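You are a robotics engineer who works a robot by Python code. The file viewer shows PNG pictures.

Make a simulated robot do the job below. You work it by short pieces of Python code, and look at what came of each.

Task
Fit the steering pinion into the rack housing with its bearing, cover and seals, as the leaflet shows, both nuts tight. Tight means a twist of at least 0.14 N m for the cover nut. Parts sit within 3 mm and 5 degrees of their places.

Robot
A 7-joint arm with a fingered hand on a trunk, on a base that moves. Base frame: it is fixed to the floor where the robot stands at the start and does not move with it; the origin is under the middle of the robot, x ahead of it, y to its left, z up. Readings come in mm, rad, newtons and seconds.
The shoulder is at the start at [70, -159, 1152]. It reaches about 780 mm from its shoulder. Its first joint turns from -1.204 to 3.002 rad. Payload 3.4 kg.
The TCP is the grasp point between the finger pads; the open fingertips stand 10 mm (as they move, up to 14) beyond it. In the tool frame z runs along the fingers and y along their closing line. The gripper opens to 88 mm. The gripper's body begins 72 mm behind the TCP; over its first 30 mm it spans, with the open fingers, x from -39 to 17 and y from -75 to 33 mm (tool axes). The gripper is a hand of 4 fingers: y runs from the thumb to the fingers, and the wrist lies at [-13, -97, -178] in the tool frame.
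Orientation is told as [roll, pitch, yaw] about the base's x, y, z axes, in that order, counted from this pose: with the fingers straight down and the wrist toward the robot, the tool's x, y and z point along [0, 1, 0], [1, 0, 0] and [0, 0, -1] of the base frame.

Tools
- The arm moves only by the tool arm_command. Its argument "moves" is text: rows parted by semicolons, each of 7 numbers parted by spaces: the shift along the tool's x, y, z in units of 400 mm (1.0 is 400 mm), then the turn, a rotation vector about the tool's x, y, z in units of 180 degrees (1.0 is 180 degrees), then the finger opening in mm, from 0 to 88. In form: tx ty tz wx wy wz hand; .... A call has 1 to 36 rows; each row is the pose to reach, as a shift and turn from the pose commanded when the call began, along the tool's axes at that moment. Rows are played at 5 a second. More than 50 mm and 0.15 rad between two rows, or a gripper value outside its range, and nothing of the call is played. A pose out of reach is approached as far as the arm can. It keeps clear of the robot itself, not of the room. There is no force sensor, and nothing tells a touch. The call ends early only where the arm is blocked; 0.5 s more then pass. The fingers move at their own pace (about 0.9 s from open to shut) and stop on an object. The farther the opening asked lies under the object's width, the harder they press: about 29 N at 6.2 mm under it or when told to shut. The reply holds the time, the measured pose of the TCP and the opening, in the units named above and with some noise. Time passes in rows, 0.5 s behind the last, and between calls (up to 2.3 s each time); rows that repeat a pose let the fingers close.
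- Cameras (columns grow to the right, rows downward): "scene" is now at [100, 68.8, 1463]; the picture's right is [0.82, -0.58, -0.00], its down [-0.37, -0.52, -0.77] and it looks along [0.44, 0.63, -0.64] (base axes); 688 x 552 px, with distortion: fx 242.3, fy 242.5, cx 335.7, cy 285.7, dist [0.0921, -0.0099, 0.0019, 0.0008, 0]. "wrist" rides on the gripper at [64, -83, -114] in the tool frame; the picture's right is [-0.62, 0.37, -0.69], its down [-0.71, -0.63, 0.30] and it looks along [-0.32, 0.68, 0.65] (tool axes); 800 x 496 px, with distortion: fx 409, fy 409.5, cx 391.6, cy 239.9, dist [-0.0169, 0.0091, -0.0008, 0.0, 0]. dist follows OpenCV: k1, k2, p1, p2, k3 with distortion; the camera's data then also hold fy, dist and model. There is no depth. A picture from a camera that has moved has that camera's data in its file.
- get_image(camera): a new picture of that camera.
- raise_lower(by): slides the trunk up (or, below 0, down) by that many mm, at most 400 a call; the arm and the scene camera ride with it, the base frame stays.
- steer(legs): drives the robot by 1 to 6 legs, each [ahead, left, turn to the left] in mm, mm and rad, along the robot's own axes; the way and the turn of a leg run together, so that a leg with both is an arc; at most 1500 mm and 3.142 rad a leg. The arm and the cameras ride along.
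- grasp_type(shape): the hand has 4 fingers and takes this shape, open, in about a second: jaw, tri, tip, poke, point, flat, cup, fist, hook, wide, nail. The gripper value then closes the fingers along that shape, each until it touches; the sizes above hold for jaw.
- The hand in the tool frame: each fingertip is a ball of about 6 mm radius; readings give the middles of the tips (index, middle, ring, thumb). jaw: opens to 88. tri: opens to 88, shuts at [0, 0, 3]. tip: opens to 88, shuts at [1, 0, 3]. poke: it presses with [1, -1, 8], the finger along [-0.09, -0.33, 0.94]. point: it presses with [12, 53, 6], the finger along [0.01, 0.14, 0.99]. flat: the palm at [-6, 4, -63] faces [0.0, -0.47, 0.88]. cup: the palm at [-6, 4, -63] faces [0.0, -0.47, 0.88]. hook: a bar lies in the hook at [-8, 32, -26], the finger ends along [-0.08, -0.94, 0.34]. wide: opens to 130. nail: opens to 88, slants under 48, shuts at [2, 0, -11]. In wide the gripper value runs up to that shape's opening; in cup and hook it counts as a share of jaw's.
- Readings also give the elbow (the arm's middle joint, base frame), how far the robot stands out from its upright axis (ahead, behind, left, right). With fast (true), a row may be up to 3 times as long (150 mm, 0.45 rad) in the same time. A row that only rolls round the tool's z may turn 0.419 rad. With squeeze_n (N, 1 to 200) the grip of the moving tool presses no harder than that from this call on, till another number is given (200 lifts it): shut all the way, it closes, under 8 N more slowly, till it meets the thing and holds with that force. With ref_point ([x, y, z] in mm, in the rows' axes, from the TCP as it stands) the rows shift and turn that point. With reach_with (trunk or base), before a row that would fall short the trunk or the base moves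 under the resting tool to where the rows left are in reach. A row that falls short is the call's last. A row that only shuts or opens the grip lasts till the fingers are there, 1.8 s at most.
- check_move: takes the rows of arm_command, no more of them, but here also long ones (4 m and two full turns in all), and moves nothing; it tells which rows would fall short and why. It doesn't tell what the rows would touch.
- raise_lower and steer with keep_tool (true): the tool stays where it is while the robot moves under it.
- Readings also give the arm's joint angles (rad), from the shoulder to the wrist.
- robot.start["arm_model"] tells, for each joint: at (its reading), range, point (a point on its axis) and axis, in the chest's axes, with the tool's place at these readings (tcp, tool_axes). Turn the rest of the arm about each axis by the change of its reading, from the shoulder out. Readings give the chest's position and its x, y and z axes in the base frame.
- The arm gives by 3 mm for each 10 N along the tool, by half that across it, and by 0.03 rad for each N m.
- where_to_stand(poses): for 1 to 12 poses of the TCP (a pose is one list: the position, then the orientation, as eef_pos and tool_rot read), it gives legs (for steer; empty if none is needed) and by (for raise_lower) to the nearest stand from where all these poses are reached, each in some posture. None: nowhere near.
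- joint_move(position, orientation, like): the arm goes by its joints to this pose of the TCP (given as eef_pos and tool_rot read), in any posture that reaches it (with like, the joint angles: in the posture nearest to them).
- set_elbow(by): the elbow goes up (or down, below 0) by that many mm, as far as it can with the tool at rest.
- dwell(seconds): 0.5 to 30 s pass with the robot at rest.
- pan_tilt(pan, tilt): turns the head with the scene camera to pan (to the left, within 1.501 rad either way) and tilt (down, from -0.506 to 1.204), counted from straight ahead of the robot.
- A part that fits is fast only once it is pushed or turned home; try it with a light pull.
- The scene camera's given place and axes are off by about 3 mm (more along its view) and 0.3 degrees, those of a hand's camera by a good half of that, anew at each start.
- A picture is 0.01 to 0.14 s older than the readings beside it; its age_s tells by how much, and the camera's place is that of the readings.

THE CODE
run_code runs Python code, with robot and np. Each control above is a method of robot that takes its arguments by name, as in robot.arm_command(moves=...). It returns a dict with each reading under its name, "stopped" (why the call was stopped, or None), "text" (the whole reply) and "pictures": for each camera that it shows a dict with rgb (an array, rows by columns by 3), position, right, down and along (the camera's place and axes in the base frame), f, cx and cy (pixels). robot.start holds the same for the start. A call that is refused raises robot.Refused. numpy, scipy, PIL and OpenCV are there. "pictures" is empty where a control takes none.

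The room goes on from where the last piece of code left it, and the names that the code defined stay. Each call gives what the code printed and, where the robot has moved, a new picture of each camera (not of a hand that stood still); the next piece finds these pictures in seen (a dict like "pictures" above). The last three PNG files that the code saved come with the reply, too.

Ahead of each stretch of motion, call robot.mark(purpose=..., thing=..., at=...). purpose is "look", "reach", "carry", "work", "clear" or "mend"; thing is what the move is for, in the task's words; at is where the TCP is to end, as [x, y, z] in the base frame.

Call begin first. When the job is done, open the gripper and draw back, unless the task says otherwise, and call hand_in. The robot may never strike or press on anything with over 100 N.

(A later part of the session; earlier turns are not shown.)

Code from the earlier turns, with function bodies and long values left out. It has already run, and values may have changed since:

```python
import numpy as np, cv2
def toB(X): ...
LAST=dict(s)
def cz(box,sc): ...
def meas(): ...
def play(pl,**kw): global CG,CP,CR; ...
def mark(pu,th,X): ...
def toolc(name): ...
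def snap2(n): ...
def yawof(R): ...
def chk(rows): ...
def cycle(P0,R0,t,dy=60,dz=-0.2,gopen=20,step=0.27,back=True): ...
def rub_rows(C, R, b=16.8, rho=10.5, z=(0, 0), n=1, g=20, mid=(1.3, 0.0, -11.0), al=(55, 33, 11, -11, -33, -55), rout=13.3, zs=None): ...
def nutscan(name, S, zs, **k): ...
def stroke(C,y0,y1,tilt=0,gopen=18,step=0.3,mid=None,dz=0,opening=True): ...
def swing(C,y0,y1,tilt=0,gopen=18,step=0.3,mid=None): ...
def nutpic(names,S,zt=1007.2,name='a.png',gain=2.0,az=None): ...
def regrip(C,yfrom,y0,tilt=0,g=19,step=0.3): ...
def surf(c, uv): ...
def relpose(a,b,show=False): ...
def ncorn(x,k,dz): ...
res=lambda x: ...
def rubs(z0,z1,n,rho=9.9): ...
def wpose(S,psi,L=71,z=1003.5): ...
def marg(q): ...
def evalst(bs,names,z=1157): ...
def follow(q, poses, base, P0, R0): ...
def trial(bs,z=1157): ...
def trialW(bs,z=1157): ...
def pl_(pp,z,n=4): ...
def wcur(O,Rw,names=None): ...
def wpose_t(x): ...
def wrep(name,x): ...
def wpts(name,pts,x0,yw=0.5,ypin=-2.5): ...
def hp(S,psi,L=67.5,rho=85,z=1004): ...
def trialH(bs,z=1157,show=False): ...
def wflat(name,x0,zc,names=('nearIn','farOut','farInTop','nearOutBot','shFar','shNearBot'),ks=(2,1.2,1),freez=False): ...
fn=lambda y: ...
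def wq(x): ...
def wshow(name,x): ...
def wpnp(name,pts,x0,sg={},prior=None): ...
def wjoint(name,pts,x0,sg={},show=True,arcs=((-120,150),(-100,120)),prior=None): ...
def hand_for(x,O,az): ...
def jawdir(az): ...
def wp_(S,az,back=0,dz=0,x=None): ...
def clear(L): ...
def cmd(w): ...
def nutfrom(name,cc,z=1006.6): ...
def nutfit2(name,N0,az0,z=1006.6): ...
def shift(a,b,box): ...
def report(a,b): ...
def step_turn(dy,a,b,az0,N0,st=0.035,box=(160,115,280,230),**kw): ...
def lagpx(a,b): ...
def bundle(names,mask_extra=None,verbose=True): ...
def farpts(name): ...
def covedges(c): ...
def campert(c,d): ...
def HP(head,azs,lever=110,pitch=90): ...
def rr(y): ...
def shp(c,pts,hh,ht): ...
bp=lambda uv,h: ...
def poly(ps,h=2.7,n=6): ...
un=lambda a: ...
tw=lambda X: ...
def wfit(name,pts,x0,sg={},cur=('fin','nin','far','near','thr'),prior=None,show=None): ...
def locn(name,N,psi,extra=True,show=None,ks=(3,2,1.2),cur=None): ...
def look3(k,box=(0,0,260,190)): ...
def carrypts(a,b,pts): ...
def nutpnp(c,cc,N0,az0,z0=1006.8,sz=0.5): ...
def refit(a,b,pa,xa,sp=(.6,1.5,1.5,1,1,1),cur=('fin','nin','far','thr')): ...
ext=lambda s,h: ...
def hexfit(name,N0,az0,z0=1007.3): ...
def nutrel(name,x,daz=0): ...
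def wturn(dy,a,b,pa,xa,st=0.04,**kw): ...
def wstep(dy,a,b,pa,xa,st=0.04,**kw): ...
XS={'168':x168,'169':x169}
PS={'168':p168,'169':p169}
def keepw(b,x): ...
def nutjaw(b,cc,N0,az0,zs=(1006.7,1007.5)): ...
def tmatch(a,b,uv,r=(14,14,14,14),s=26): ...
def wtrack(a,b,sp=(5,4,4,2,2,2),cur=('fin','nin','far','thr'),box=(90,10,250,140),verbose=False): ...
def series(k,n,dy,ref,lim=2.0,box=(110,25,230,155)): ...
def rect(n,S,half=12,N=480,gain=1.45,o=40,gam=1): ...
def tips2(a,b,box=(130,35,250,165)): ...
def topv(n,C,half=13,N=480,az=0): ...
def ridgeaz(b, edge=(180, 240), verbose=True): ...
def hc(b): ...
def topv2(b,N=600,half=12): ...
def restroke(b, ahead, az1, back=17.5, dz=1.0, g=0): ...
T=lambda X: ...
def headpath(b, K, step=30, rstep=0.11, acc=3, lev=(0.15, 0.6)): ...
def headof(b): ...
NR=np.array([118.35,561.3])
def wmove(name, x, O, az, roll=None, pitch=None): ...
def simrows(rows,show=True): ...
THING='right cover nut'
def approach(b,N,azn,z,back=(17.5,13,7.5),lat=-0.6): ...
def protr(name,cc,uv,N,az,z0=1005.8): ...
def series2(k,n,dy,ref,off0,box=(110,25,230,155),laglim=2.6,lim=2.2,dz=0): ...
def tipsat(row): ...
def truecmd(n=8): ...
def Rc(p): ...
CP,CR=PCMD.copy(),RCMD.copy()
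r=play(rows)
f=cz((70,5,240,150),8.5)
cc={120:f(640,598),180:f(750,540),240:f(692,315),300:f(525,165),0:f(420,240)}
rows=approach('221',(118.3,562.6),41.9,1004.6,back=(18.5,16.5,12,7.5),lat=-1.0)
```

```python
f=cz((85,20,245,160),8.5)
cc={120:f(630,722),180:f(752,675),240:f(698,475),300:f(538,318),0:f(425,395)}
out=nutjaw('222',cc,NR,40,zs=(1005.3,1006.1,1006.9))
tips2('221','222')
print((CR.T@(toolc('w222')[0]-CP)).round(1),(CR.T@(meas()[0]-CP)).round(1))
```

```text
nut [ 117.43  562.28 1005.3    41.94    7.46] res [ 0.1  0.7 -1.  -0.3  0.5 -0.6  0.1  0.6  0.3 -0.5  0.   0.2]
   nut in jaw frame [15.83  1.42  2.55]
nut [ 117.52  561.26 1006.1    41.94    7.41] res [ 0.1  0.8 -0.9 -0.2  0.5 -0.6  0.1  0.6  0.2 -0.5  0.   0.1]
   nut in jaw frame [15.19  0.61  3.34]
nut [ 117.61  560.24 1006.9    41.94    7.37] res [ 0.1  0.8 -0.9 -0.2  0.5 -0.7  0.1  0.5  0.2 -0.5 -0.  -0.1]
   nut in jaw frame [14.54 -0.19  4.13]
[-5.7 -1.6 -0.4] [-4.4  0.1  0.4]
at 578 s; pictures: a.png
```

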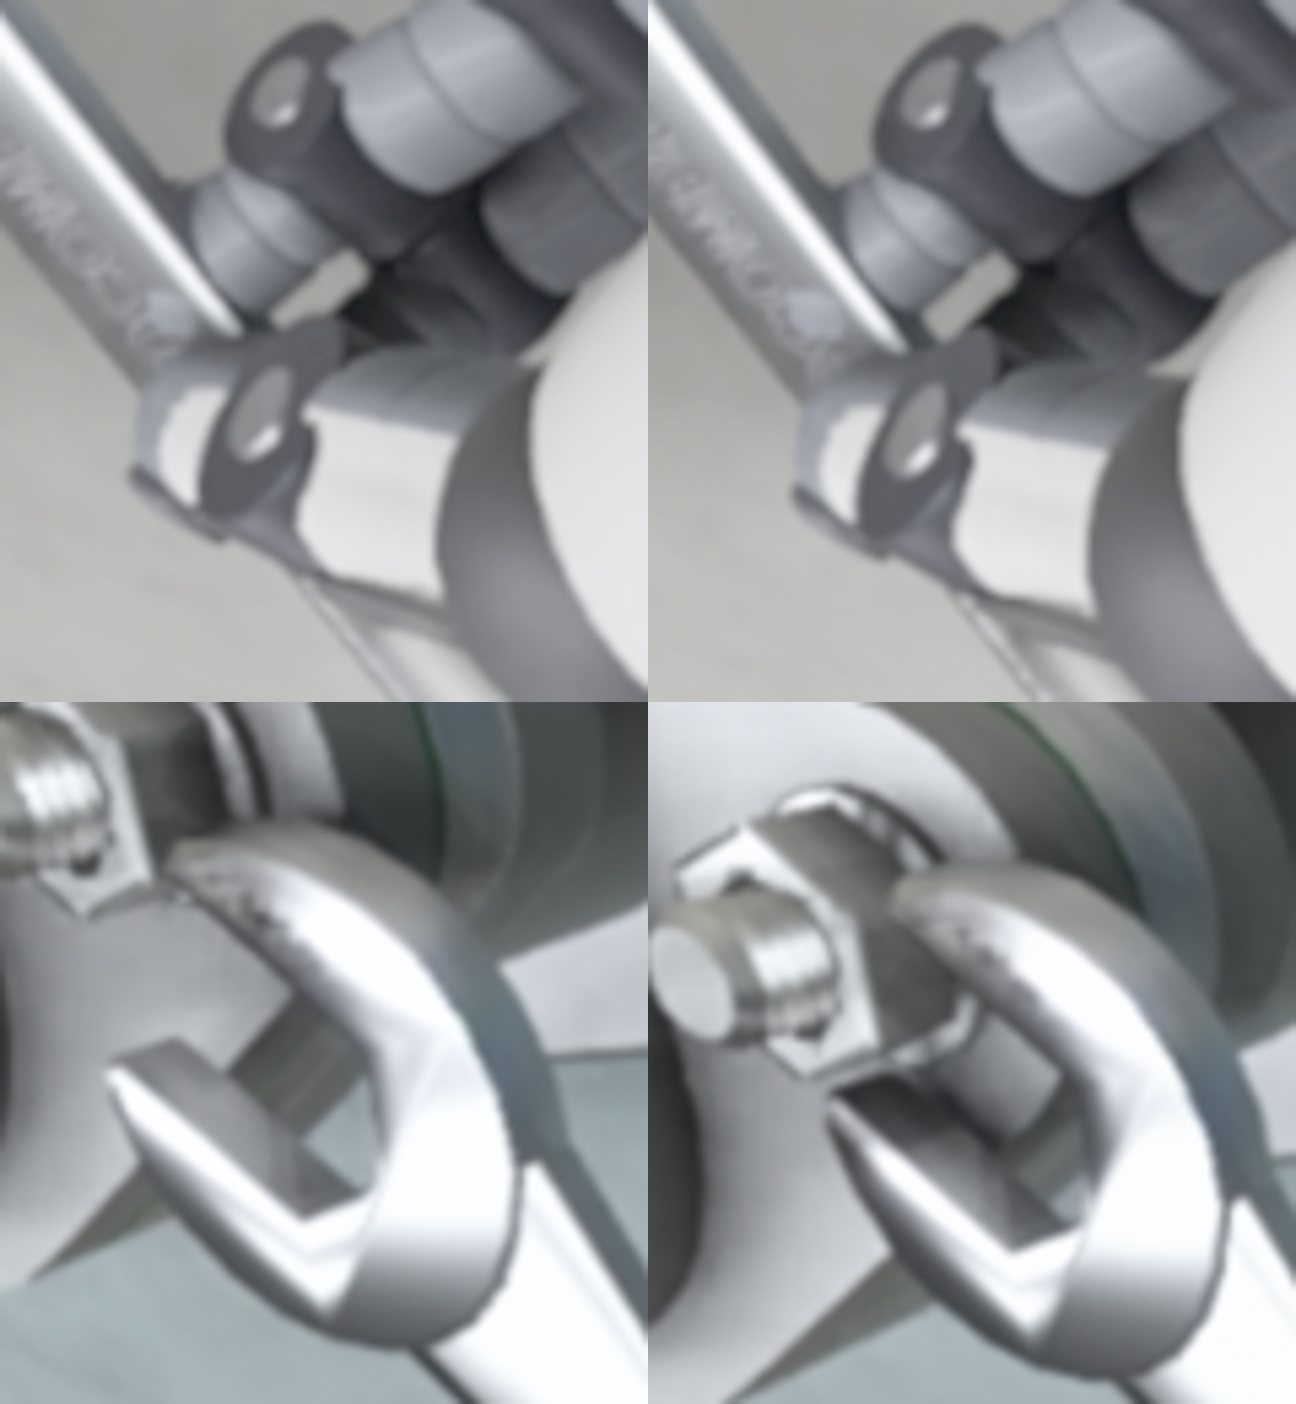

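```python
d=jawdir(42);P1=CP-6.2*CR[:,0]
rows=[(P1+[0,0,0.4],CR.copy(),0),(P1+[0,0,2.4],CR.copy(),0),(P1+4*d+[0,0,2.4],CR.copy(),0),(P1+8.5*d+[0,0,2.4],CR.copy(),0)]
mark('mend',THING,rows[-1][0]);play(rows);snap2('223');print(LAST['fingertips'])
wtrack('222','223',sp=(2.5,2,2.5,1.5,1.5,1.5),box=(85,20,245,160),verbose=True)
```

```text
t 579.8 tcp [  30.4   509.29 1006.5 ] meas-cmd [-4.93 -1.42  0.26] rot [-0.0003, 0.0053, 0.0064] w 0.1 q [2.251, 0.192, 0.084, 1.506, 0.696, -1.136, 0.74] chest z 1156.5
[[7.8, 3.4, 2.9], [-7.9, 4.0, 2.9], [-21.2, -3.2, -54.8], [-0.4, -3.3, 2.1]]
three [9.11 2.51 0.94] one [8.45 2.76 0.95] hl [11.85  2.68  0.96] E [5.04 4.2  0.94] ring [-1.83  6.99  0.97] res [-0.0, -0.1, 0.1, -0.1, 0.1, -0.1, 0.2, -0.1, -0.0, -0.1] edge med 0.24 sd [0.08 0.41 0.54 0.44 0.26 0.23]
w223 x [86.52, 11.77, 0.84, 4.33, 2.19, 7.64] | at pinch [2.4 0.4 3.6] lever 84.9 | head [ 108.51  551.51 1003.69] jaw az 41.2 pitch -2.3 roll 0.0
at 580 s; pictures: scene, wrist, a.png
```

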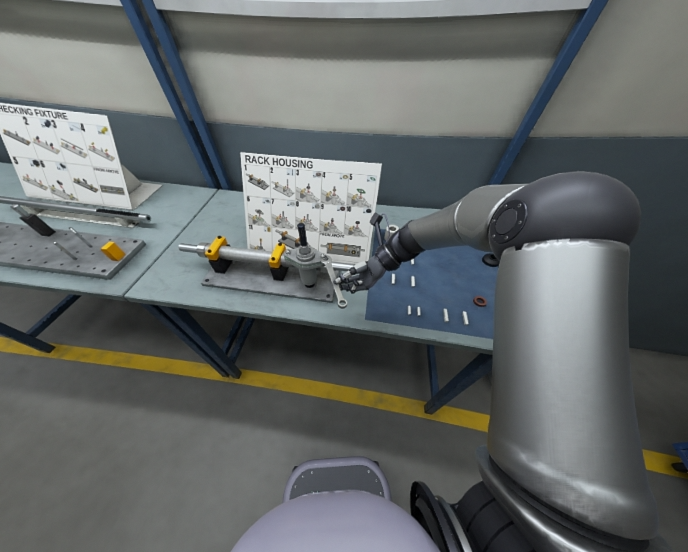

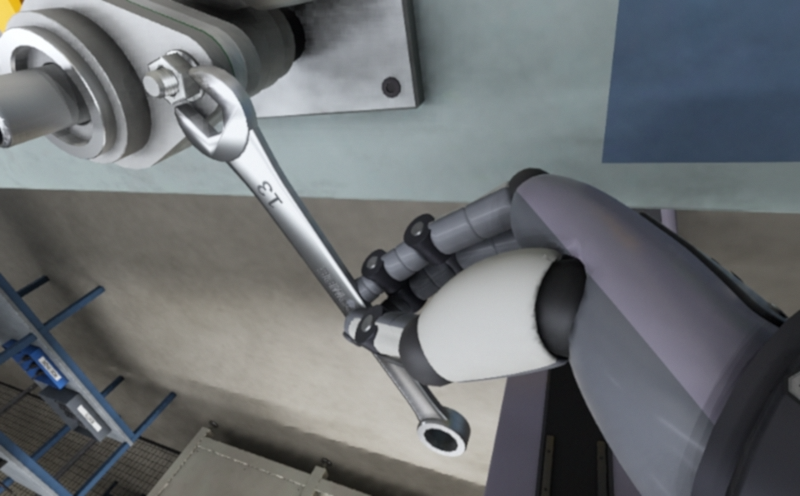

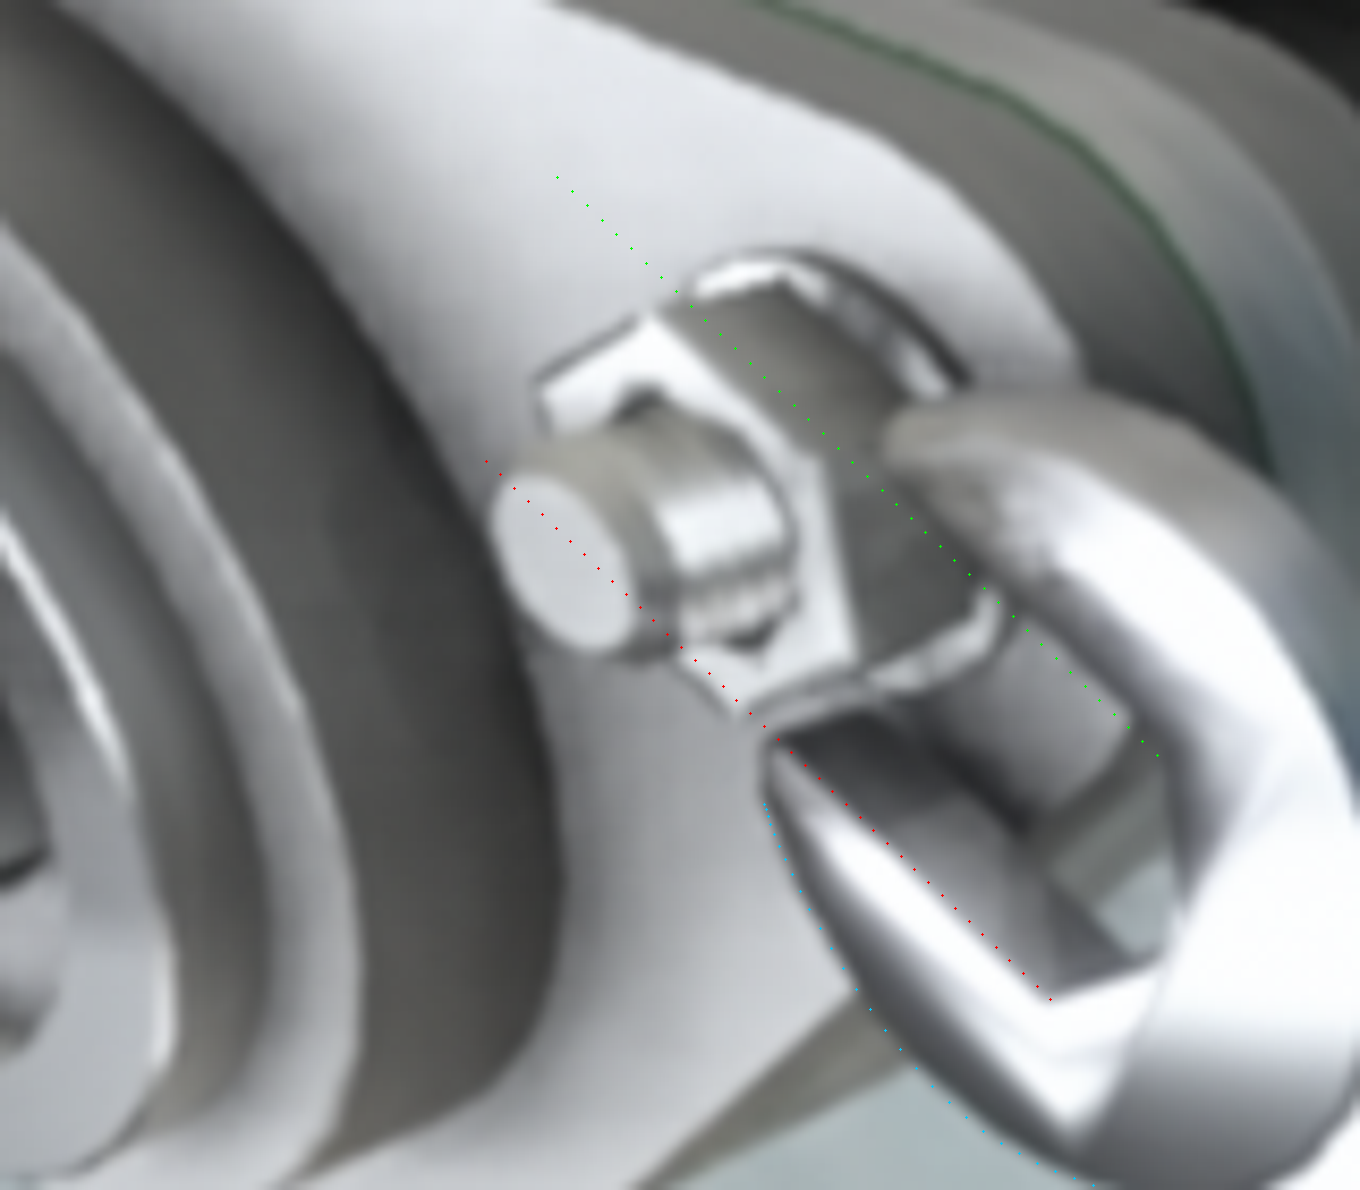

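```python
d=jawdir(41);P1=CP-5.5*CR[:,0]
rows=[(P1,CR.copy(),0),(P1-4.5*d+[0,0,0.3],CR.copy(),0)]
mark('mend',THING,rows[-1][0]);play(rows);snap2('224');print(LAST['fingertips'])
wtrack('223','224',sp=(2.5,2,2.5,1.5,1.5,1.5),box=(85,20,255,170),verbose=True)
```

```text
t 580.8 tcp [  26.47  505.63 1006.9 ] meas-cmd [-0.66  0.5   0.87] rot [0.0009, 0.0015, 0.0004] w 0.1 q [2.276, 0.204, 0.077, 1.548, 0.695, -1.121, 0.724] chest z 1156.0
[[7.4, 4.6, 2.9], [-7.9, 4.0, 2.9], [-21.2, -3.2, -54.8], [1.2, -3.9, 1.8]]
three [-1.63 -4.39  0.92] one [-1.93 -4.23  0.96] hl [-1.22 -4.48  0.97] E [4.59 6.25 0.84] ring [-1.82 -0.31  0.92] res [0.3, 0.0, 0.5, 0.1, 0.3, -0.5, -2.1, -3.0, -0.2, 0.3] edge med 0.27 sd [0.09 0.44 0.58 0.47 0.28 0.26]
w224 x [87.82, 12.18, -0.13, 5.27, 2.54, 8.15] | at pinch [ 2.4 -0.2  3.1] lever 86.4 | head [ 103.7   547.93 1002.77] jaw az 40.7 pitch -2.8 roll -0.8
at 581 s; pictures: scene, wrist, a.png
```

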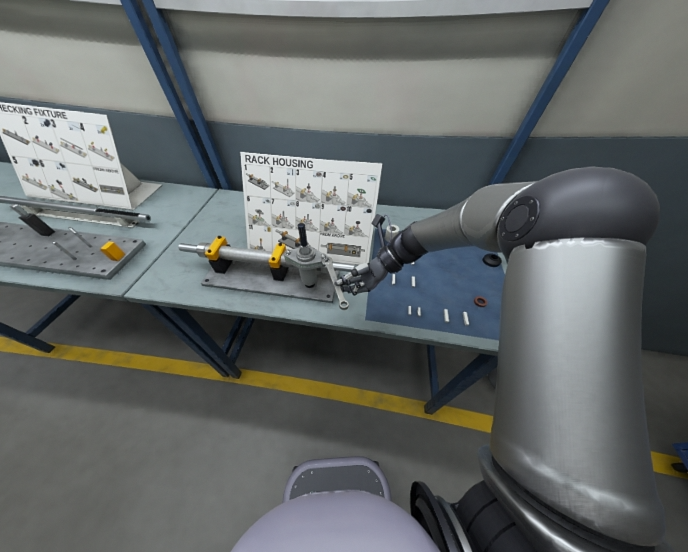

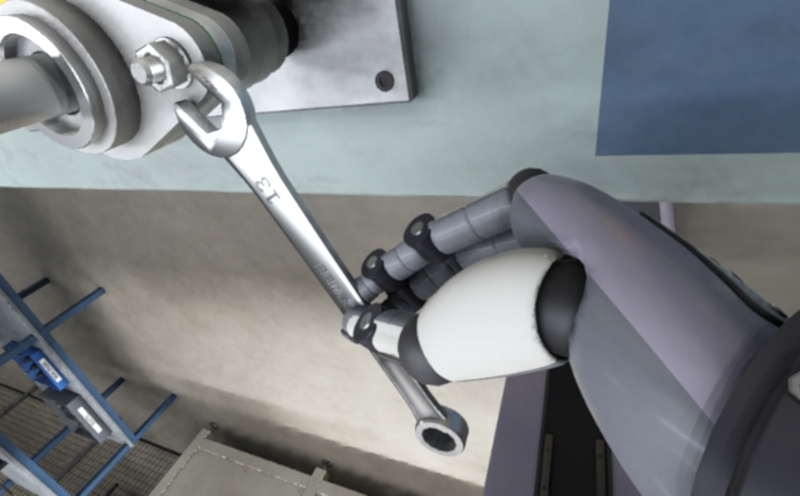

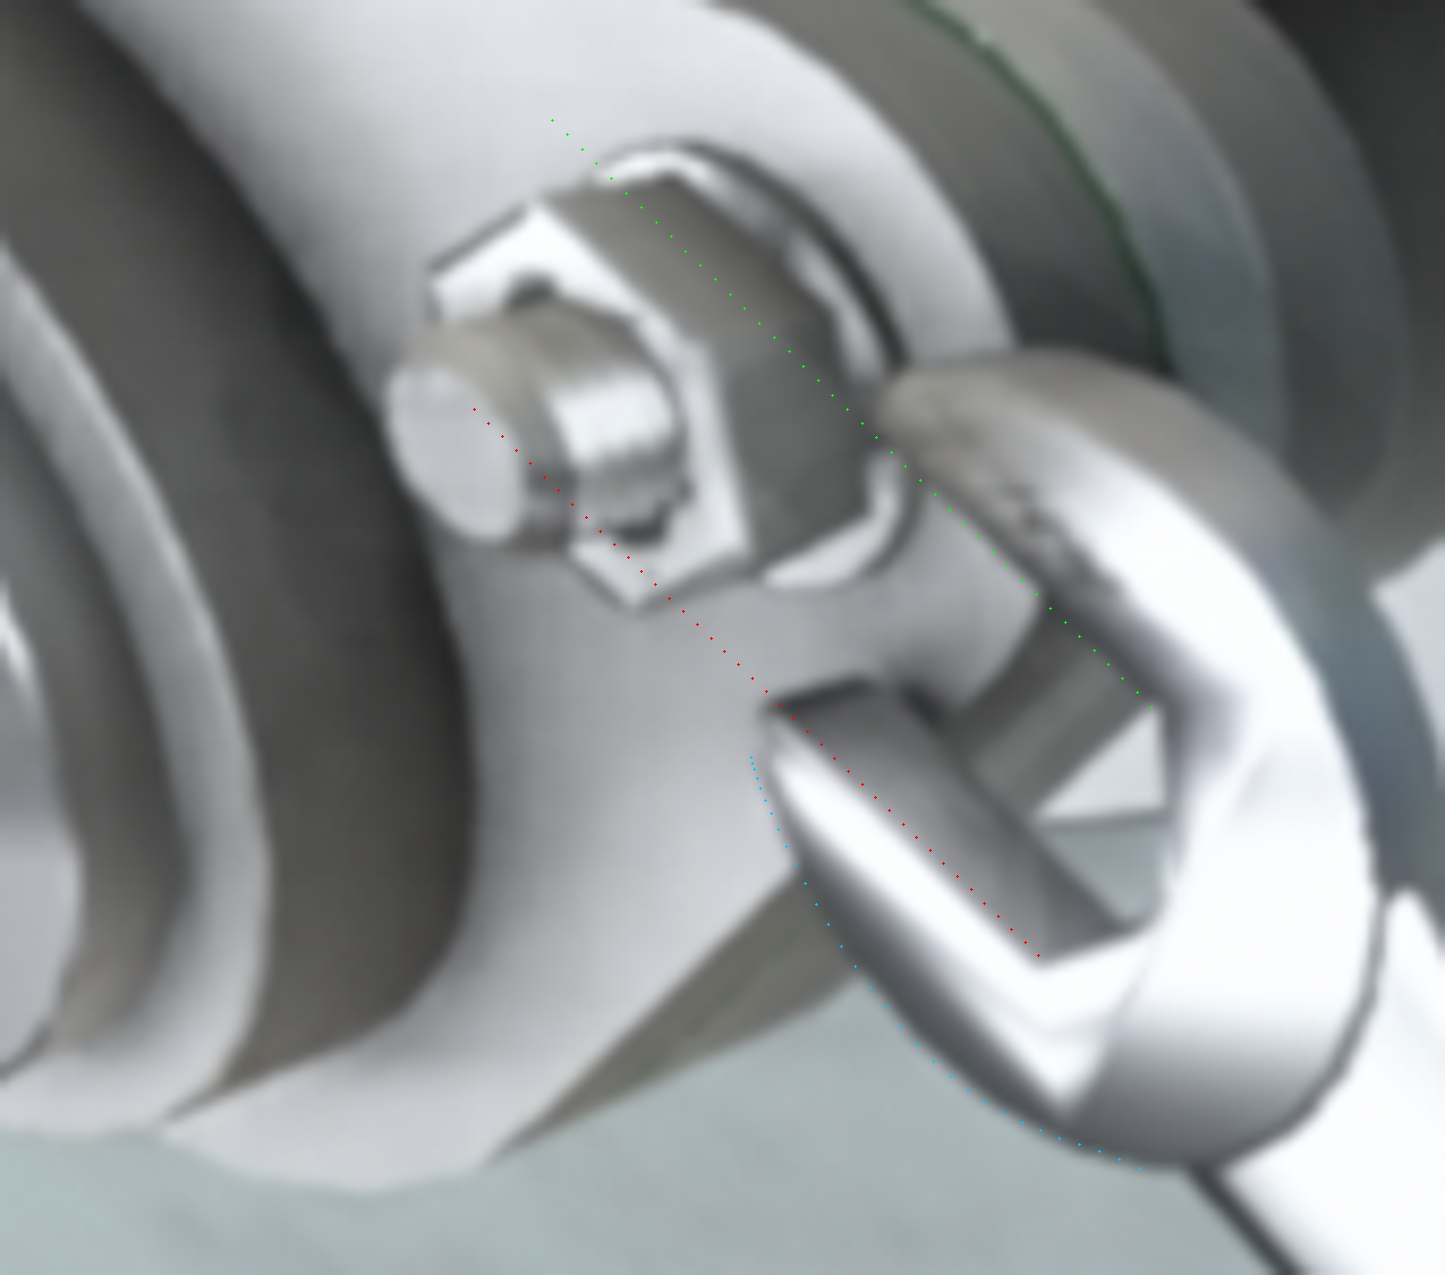

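```python
f=cz((85,20,255,170),8.5)
cc={120:f(635,612),180:f(752,552),240:f(700,348),300:f(538,200),0:f(428,275)}
out=nutjaw('224',cc,NR,40,zs=(1005.3,1006.1,1006.9))
y=out[1];rows=approach('224',y[:2],41.9,1004.6,back=(19.0,17.5),lat=-0.3);print([toB(r[0]) for r in rows],toB(CP))
mark('mend',THING,rows[-1][0]);play(rows);snap2('225');print(LAST['fingertips'])
wtrack('224','225',sp=(2.5,2,2.5,1.5,1.5,1.5),box=(85,20,255,170),verbose=True)
```

```text
nut [ 117.47  562.25 1005.3    42.62    7.37] res [ 0.1  0.3 -0.6  0.1  0.3 -0.4  0.1  0.   0.1 -0.  -0.  -0.1]
   nut in jaw frame [19.65  1.97  3.35]
nut [ 117.52  561.26 1006.1    42.63    7.33] res [ 0.1  0.4 -0.6  0.1  0.3 -0.4  0.1 -0.   0.1 -0.1 -0.  -0.3]
   nut in jaw frame [19.    1.19  4.14]
nut [ 117.58  560.26 1006.9    42.63    7.28] res [ 0.1  0.4 -0.5  0.2  0.4 -0.4  0.  -0.1  0.  -0.1 -0.  -0.5]
   nut in jaw frame [18.36  0.42  4.93]
[array([  28.74,  502.25, 1003.54]), array([  29.86,  503.25, 1003.54])] [  27.13  505.13 1006.03]
t 581.5 tcp [  29.35  503.91 1004.3 ] meas-cmd [-0.51  0.67  0.76] rot [-0.0014, 0.0082, -0.0057] w 0.1 q [2.265, 0.211, 0.084, 1.531, 0.677, -1.117, 0.677] chest z 1156.0
[[7.4, 4.6, 2.9], [-7.9, 4.0, 2.9], [-21.2, -3.2, -54.8], [1.2, -3.9, 1.8]]
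three [ 0.05 -0.07  0.95] one [ 0.08 -0.08  0.96] hl [-0.04 -0.01  0.99] E [ 0.35 -0.26  0.76] ring [ 0.17 -0.15  0.89] res [0.1, 0.0, 0.0, -0.0, 0.1, 0.1, -0.1, -0.0, 0.1, -0.0] edge med 0.20 sd [0.08 0.4  0.52 0.45 0.25 0.22]
w225 x [87.76, 12.67, 0.53, 5.79, 2.29, 8.3] | at pinch [2.4 0.1 3.3] lever 86.3 | head [ 105.53  549.   1004.4 ] jaw az 43.2 pitch -0.3 roll -0.6
at 581 s; pictures: scene, wrist, a.png
```

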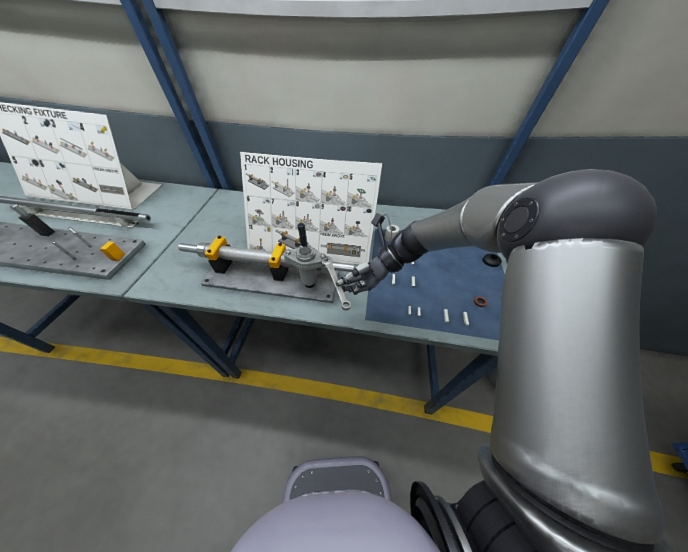

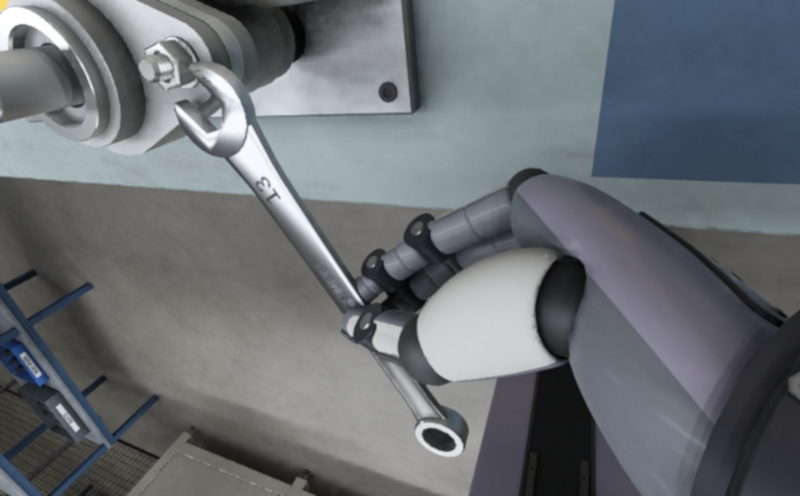

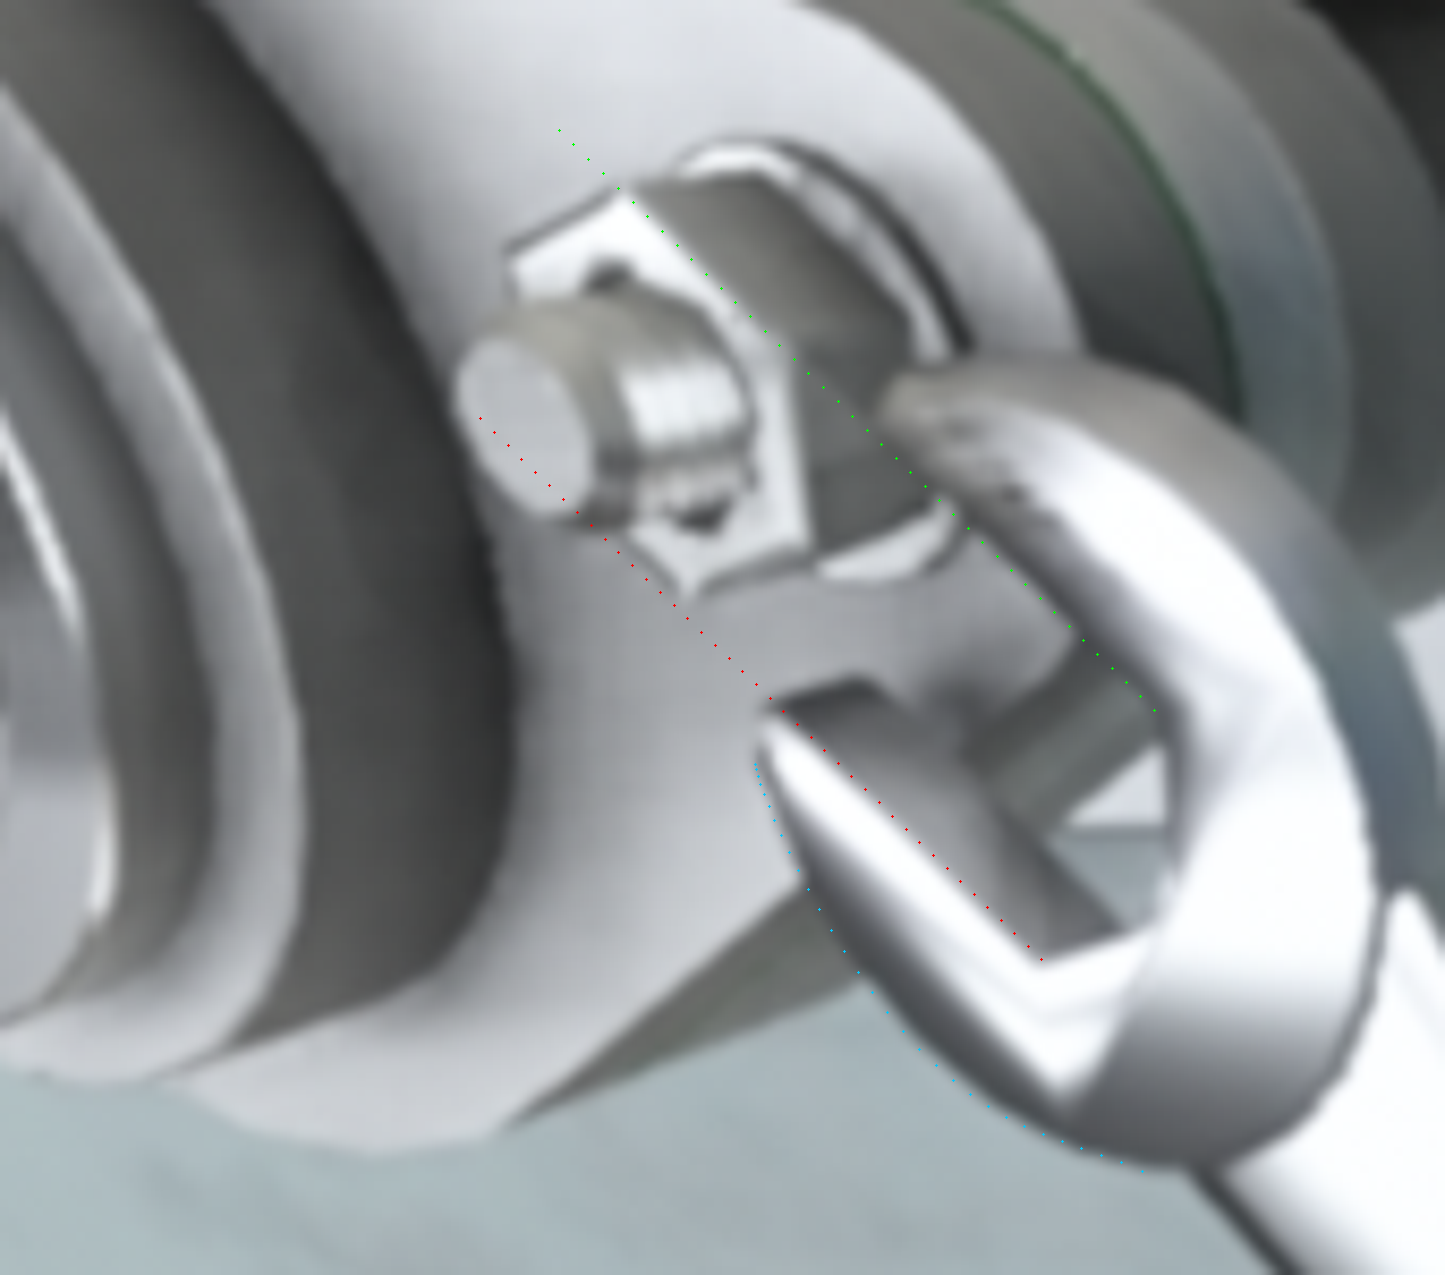

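```python
d=jawdir(42.2)
rows=[(CP+1.0*d+[0,0,0.7],CR.copy(),0),(CP+5*d+[0,0,0.7],CR.copy(),0),(CP+8.5*d+[0,0,0.7],CR.copy(),0)]
mark('work',THING,rows[-1][0]);play(rows);snap2('226');print(LAST['fingertips'])
wtrack('225','226',sp=(2.5,2,2.5,1.5,1.5,1.5),box=(85,20,255,170),verbose=True)
```

```text
t 582.6 tcp [  36.36  509.84 1004.3 ] meas-cmd [0.21 0.88 0.06] rot [0.0018, 0.0008, -0.0006] w 0.1 q [2.244, 0.199, 0.093, 1.491, 0.679, -1.124, 0.689] chest z 1156.0
[[7.2, 4.4, 4.3], [-7.9, 4.0, 2.9], [-21.2, -3.2, -54.8], [1.2, -3.9, 1.8]]
three [ 2.75 -0.81  0.95] one [ 2.6  -0.89  0.95] hl [ 3.99 -0.75  0.98] E [ 0.71 -0.02  0.88] ring [-0.51  1.77  0.97] res [0.0, 0.1, -0.0, 0.2, -0.1, 0.0, 0.2, -0.1, -0.0, -0.0] edge med 0.18 sd [0.08 0.41 0.53 0.43 0.26 0.22]
w226 x [87.26, 13.81, 0.09, 5.85, 2.57, 8.98] | at pinch [2.4 0.2 3.2] lever 86.0 | head [ 111.77  554.5  1003.84] jaw az 43.0 pitch -0.7 roll -0.6
at 583 s; pictures: scene, wrist, a.png
```

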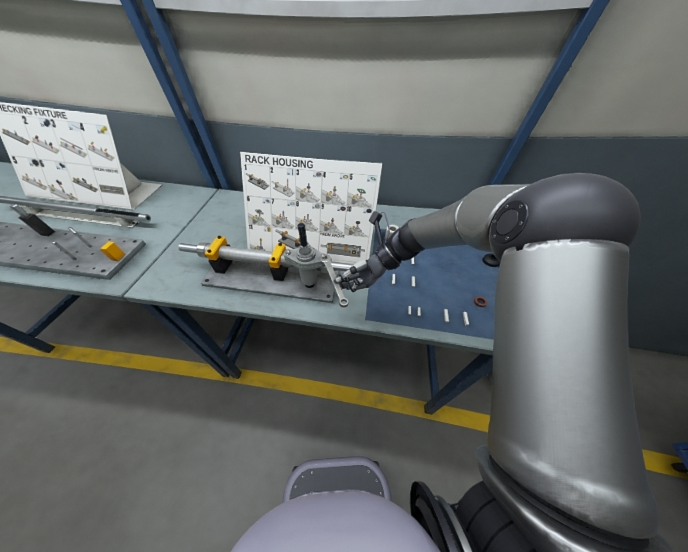

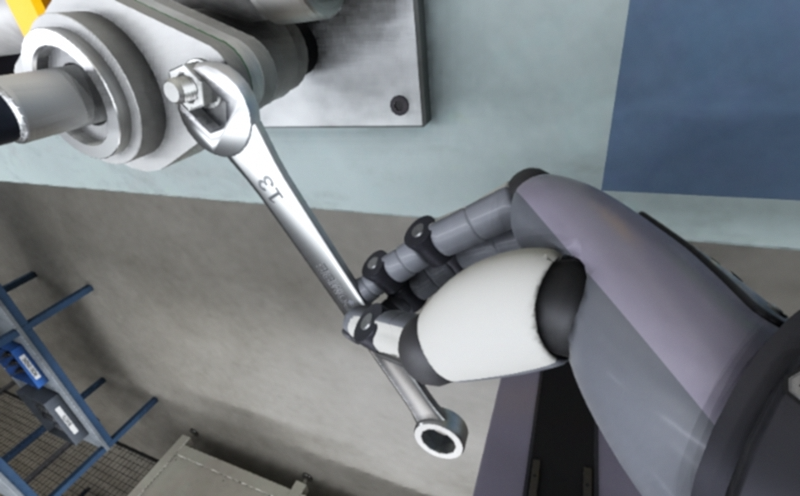

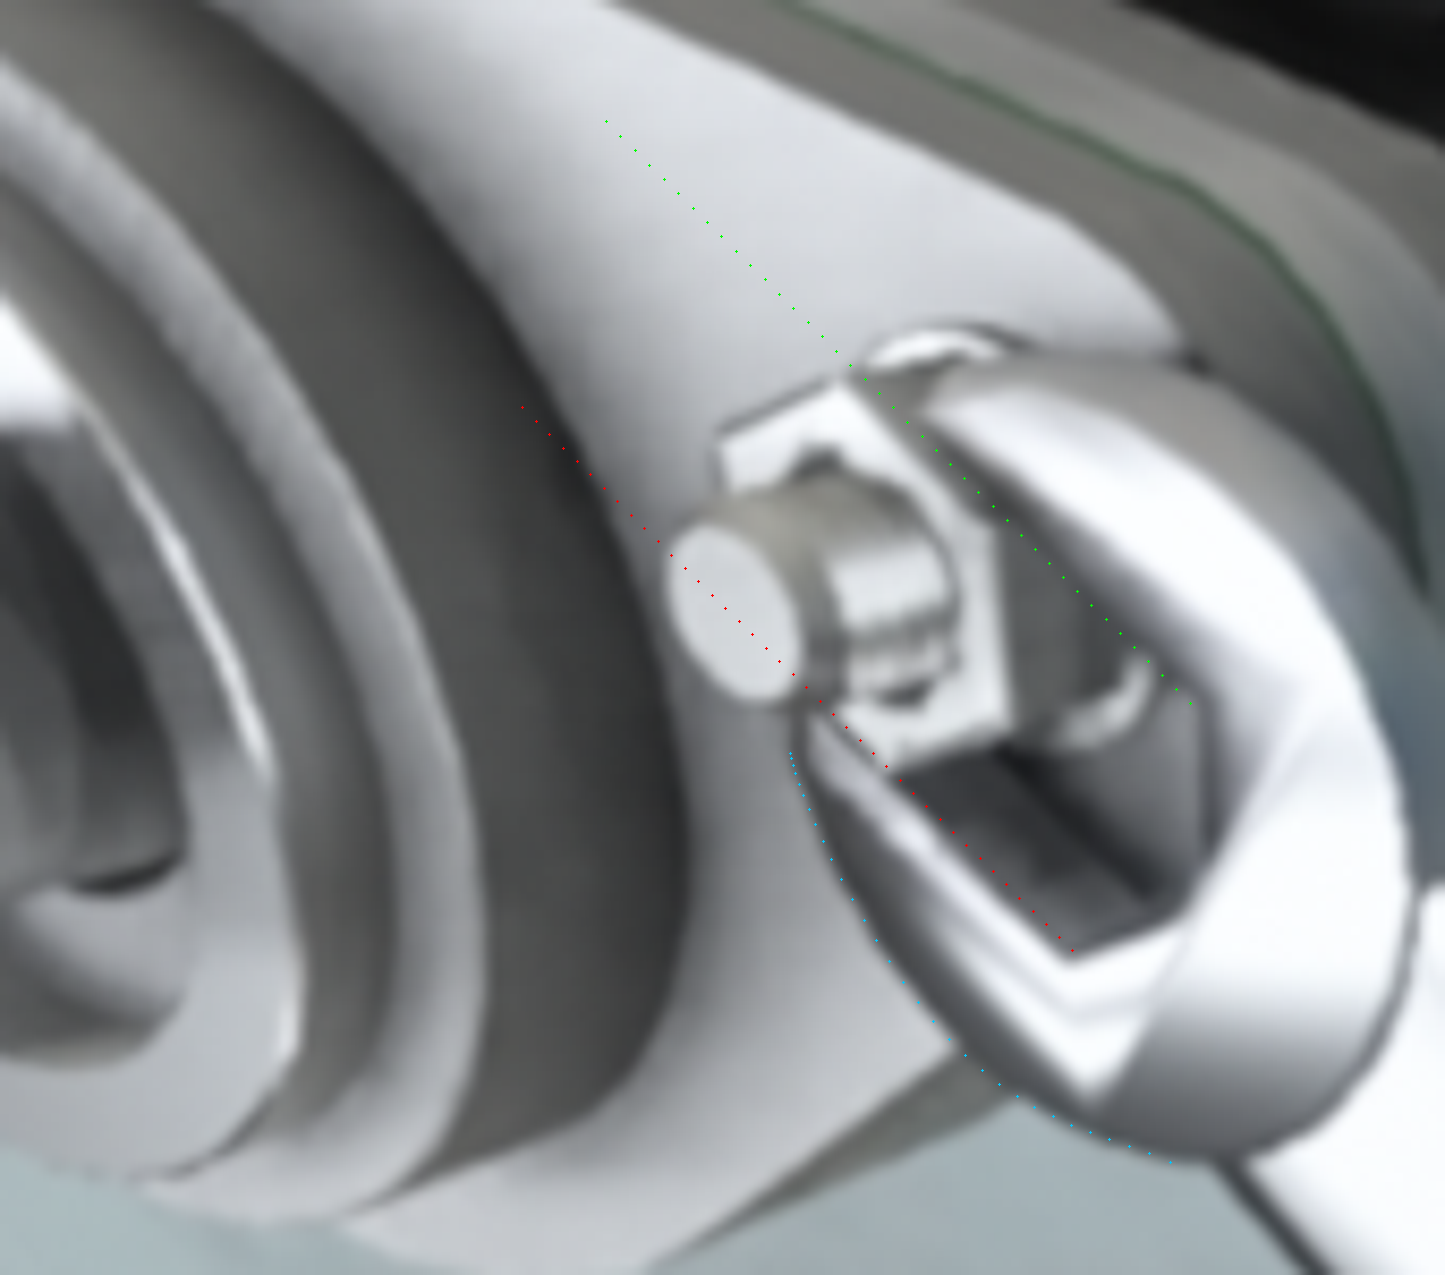

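```python
rows=[(CP+3.2*d,CR.copy(),0),(CP+6.3*d,CR.copy(),0)]
mark('work',THING,rows[-1][0]);play(rows);snap2('227');print(LAST['fingertips'])
wtrack('226','227',sp=(2.5,2,2.5,1.5,1.5,1.5),box=None);ridgeaz('227')
P,R=toolc('w227');lag=CR.T@((P+meas()[0])/2-CP);print('lag',lag.round(1))
if abs(lag[0])<1.8 and abs(XS['227'][0]-XS['226'][0])<1.2:
    t,Q=wq(XS['227']);TN=t+Q@np.array([2.0,0,0]);k=series2(227,1,-5.2,'227',np.zeros(3),box=(130,35,250,165));ridgeaz('228')
```

```text
t 583.3 tcp [  39.96  513.19 1004.6 ] meas-cmd [-0.86  0.    0.36] rot [0.0018, 0.0018, -0.0006] w 0.1 q [2.231, 0.19, 0.098, 1.461, 0.679, -1.133, 0.702] chest z 1156.0
[[7.2, 4.4, 4.3], [-7.9, 4.0, 2.9], [-21.2, -3.2, -54.8], [1.2, -3.9, 1.8]]
res [0.1, 0.0, 0.0, -0.1, -0.0, -0.1, 0.0, 0.1, -0.1, -0.0] edge med 0.13 sd [0.09 0.51 0.63 0.54 0.29 0.26]
w227 x [87.18, 13.95, 0.06, 5.36, 2.49, 9.13] | at pinch [2.4 0.2 3.1] lever 85.9 | head [ 116.84  558.39 1003.75] jaw az 43.0 pitch -0.9 roll -0.1
227 jaw az 43.0 nut az 40.0 35.2 rel -3.0 -7.8 r 3.9 6.3
lag [-0.2 -0.8  0.5]
t 584.5 tcp [  36.41  520.28 1003.6 ] meas-cmd [-0.56 -0.13 -0.64] rot [0.0017, 0.0037, -0.0028] w 0.1 q [2.274, 0.199, 0.106, 1.56, 0.735, -1.031, 0.716] chest z 1156.0
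res [0.1, -0.1, 0.3, -0.1, 0.3, 0.2, 0.1, 0.0, -0.2, 0.1] edge med 0.23 sd [0.09 0.5  0.64 0.51 0.3  0.26]
w228 x [87.77, 13.61, 0.87, 5.12, 2.05, 8.81] | at pinch [2.4 0.3 3.4] lever 86.4 | head [ 116.87  559.21 1003.56] jaw az 38.2 pitch -0.6 roll 0.1
   change [ 0.59 -0.34  0.81 -0.24 -0.43 -0.32] lag -0.3 [[7.5, 4.5, 3.0], [-7.9, 4.0, 2.9], [-21.2, -3.2, -54.8], [1.4, -3.3, 1.6]]
228 jaw az 38.2 nut az 38.0 33.5 rel -0.3 -4.7 r 4.4 6.5
at 585 s; pictures: scene, wrist, a.png
```

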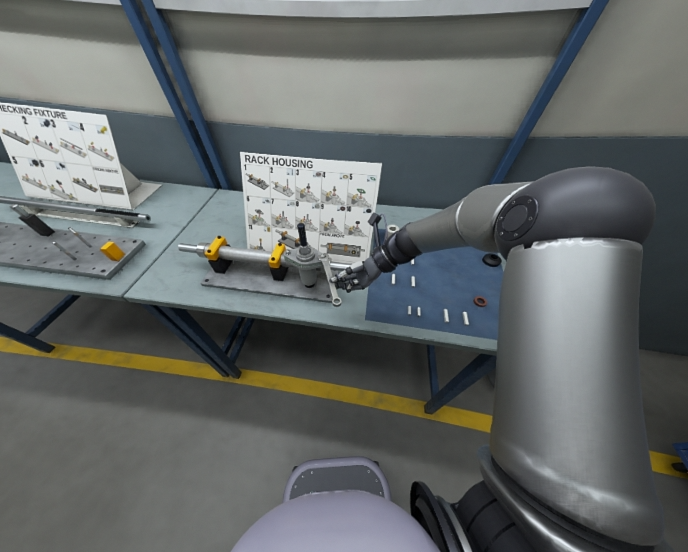

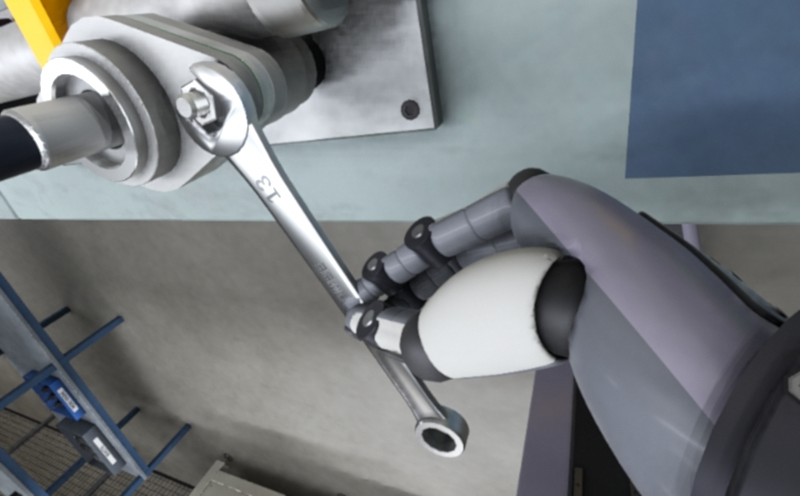

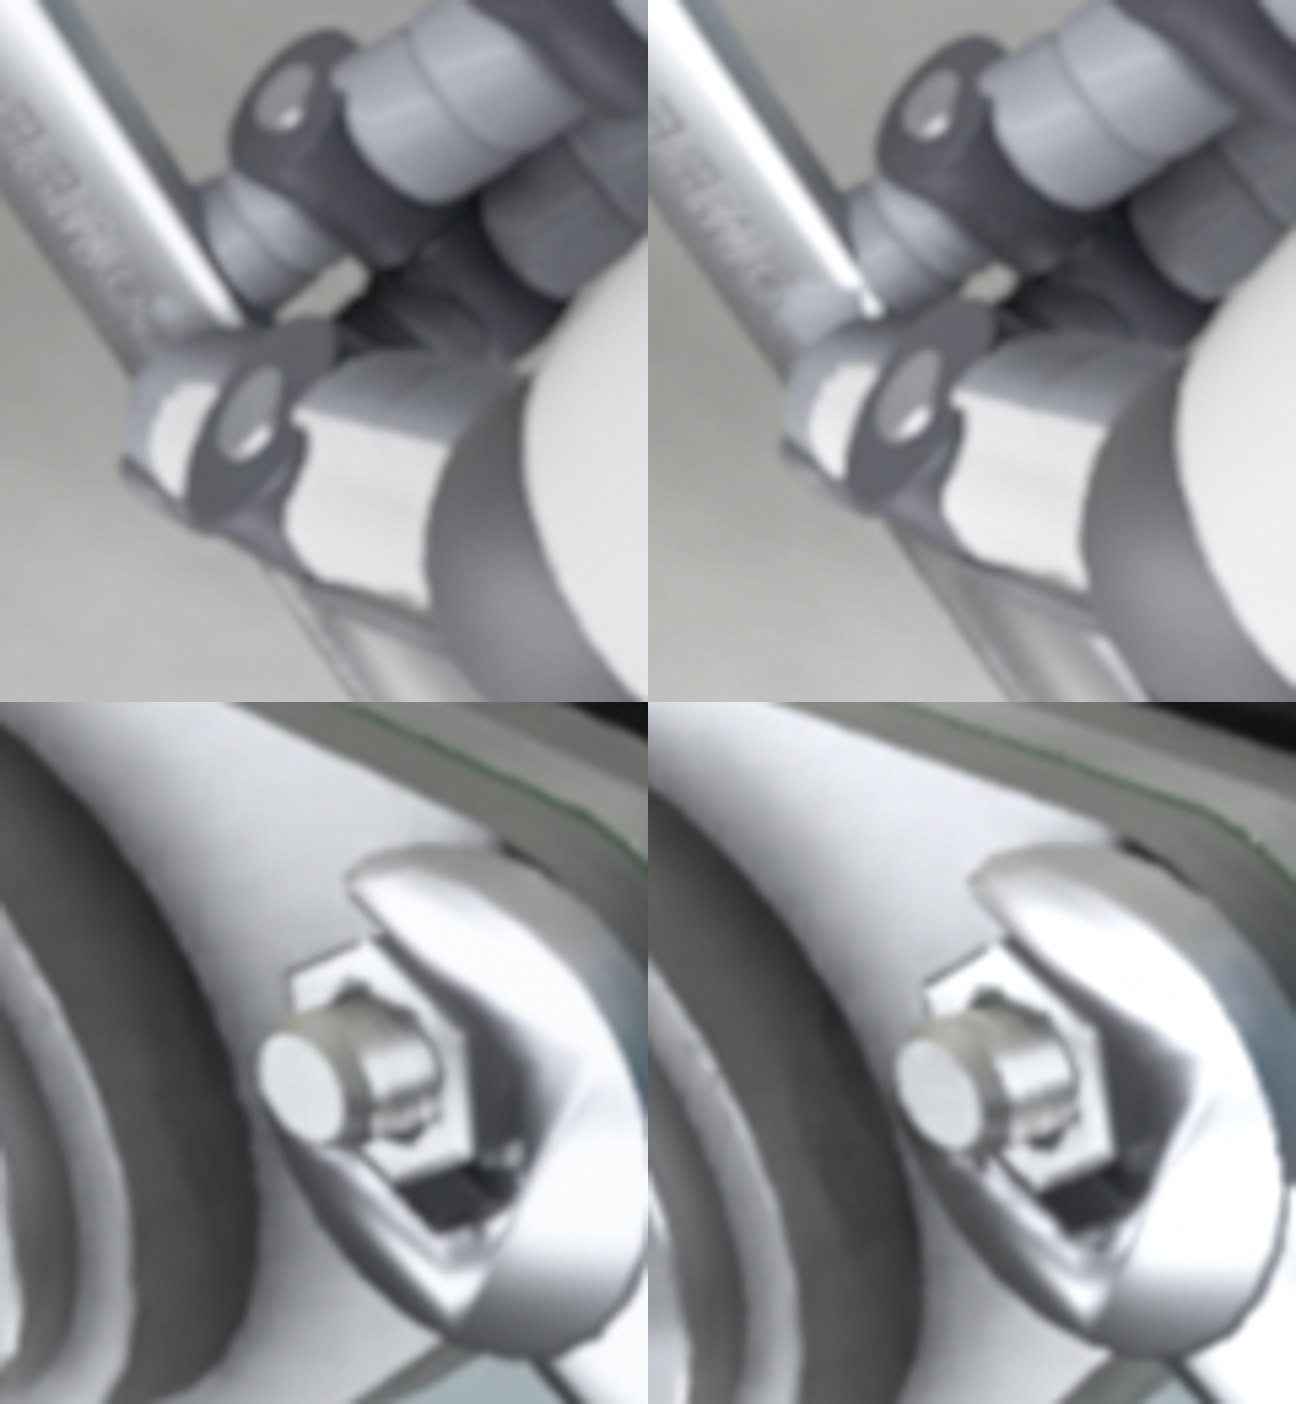

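```python
mark('work',THING,CP)
play([(CP.copy(),CR.copy(),4.5)]*2);print(LAST['fingertips'])
play([(CP.copy(),CR.copy(),0)]*2,squeeze_n=7);snap2('229');print(LAST['fingertips'])
wtrack('228','229',sp=(2.5,3,3,3,2,2.5),box=None);ridgeaz('229');tips2('228','229')
```

```text
t 586.0 tcp [  36.68  519.86 1004.9 ] meas-cmd [-0.29 -0.55  0.66] rot [0.0017, 0.0057, -0.0008] w 3.5 q [2.274, 0.197, 0.108, 1.56, 0.737, -1.03, 0.716] chest z 1156.0
[[7.5, 8.0, 3.1], [-7.3, 6.9, 3.3], [-21.2, -3.2, -54.8], [0.7, -5.1, 1.2]]
t 587.1 tcp [  36.61  519.67 1004.9 ] meas-cmd [-0.36 -0.74  0.66] rot [0.0017, 0.0057, -0.0008] w 0.8 q [2.276, 0.197, 0.106, 1.56, 0.735, -1.03, 0.716] chest z 1156.0
[[6.7, 7.6, 3.7], [-7.0, 6.0, 2.8], [-19.8, -6.7, -49.4], [0.5, -4.0, 2.0]]
res [0.1, 0.0, -0.1, 0.1, 0.2, 0.3, -0.2, -0.1, 0.1, -0.0] edge med 0.27 sd [0.09 0.6  0.72 0.63 0.32 0.3 ]
w229 x [87.31, 15.01, 1.21, 5.05, 0.76, 7.74] | at pinch [2.4 3.4 1.8] lever 85.7 | head [ 115.3   560.02 1002.65] jaw az 39.7 pitch 0.3 roll 0.2
229 jaw az 39.7 nut az 35.3 31.5 rel -4.3 -8.2 r 3.9 6.4
at 587 s; pictures: scene, wrist, a.png
```

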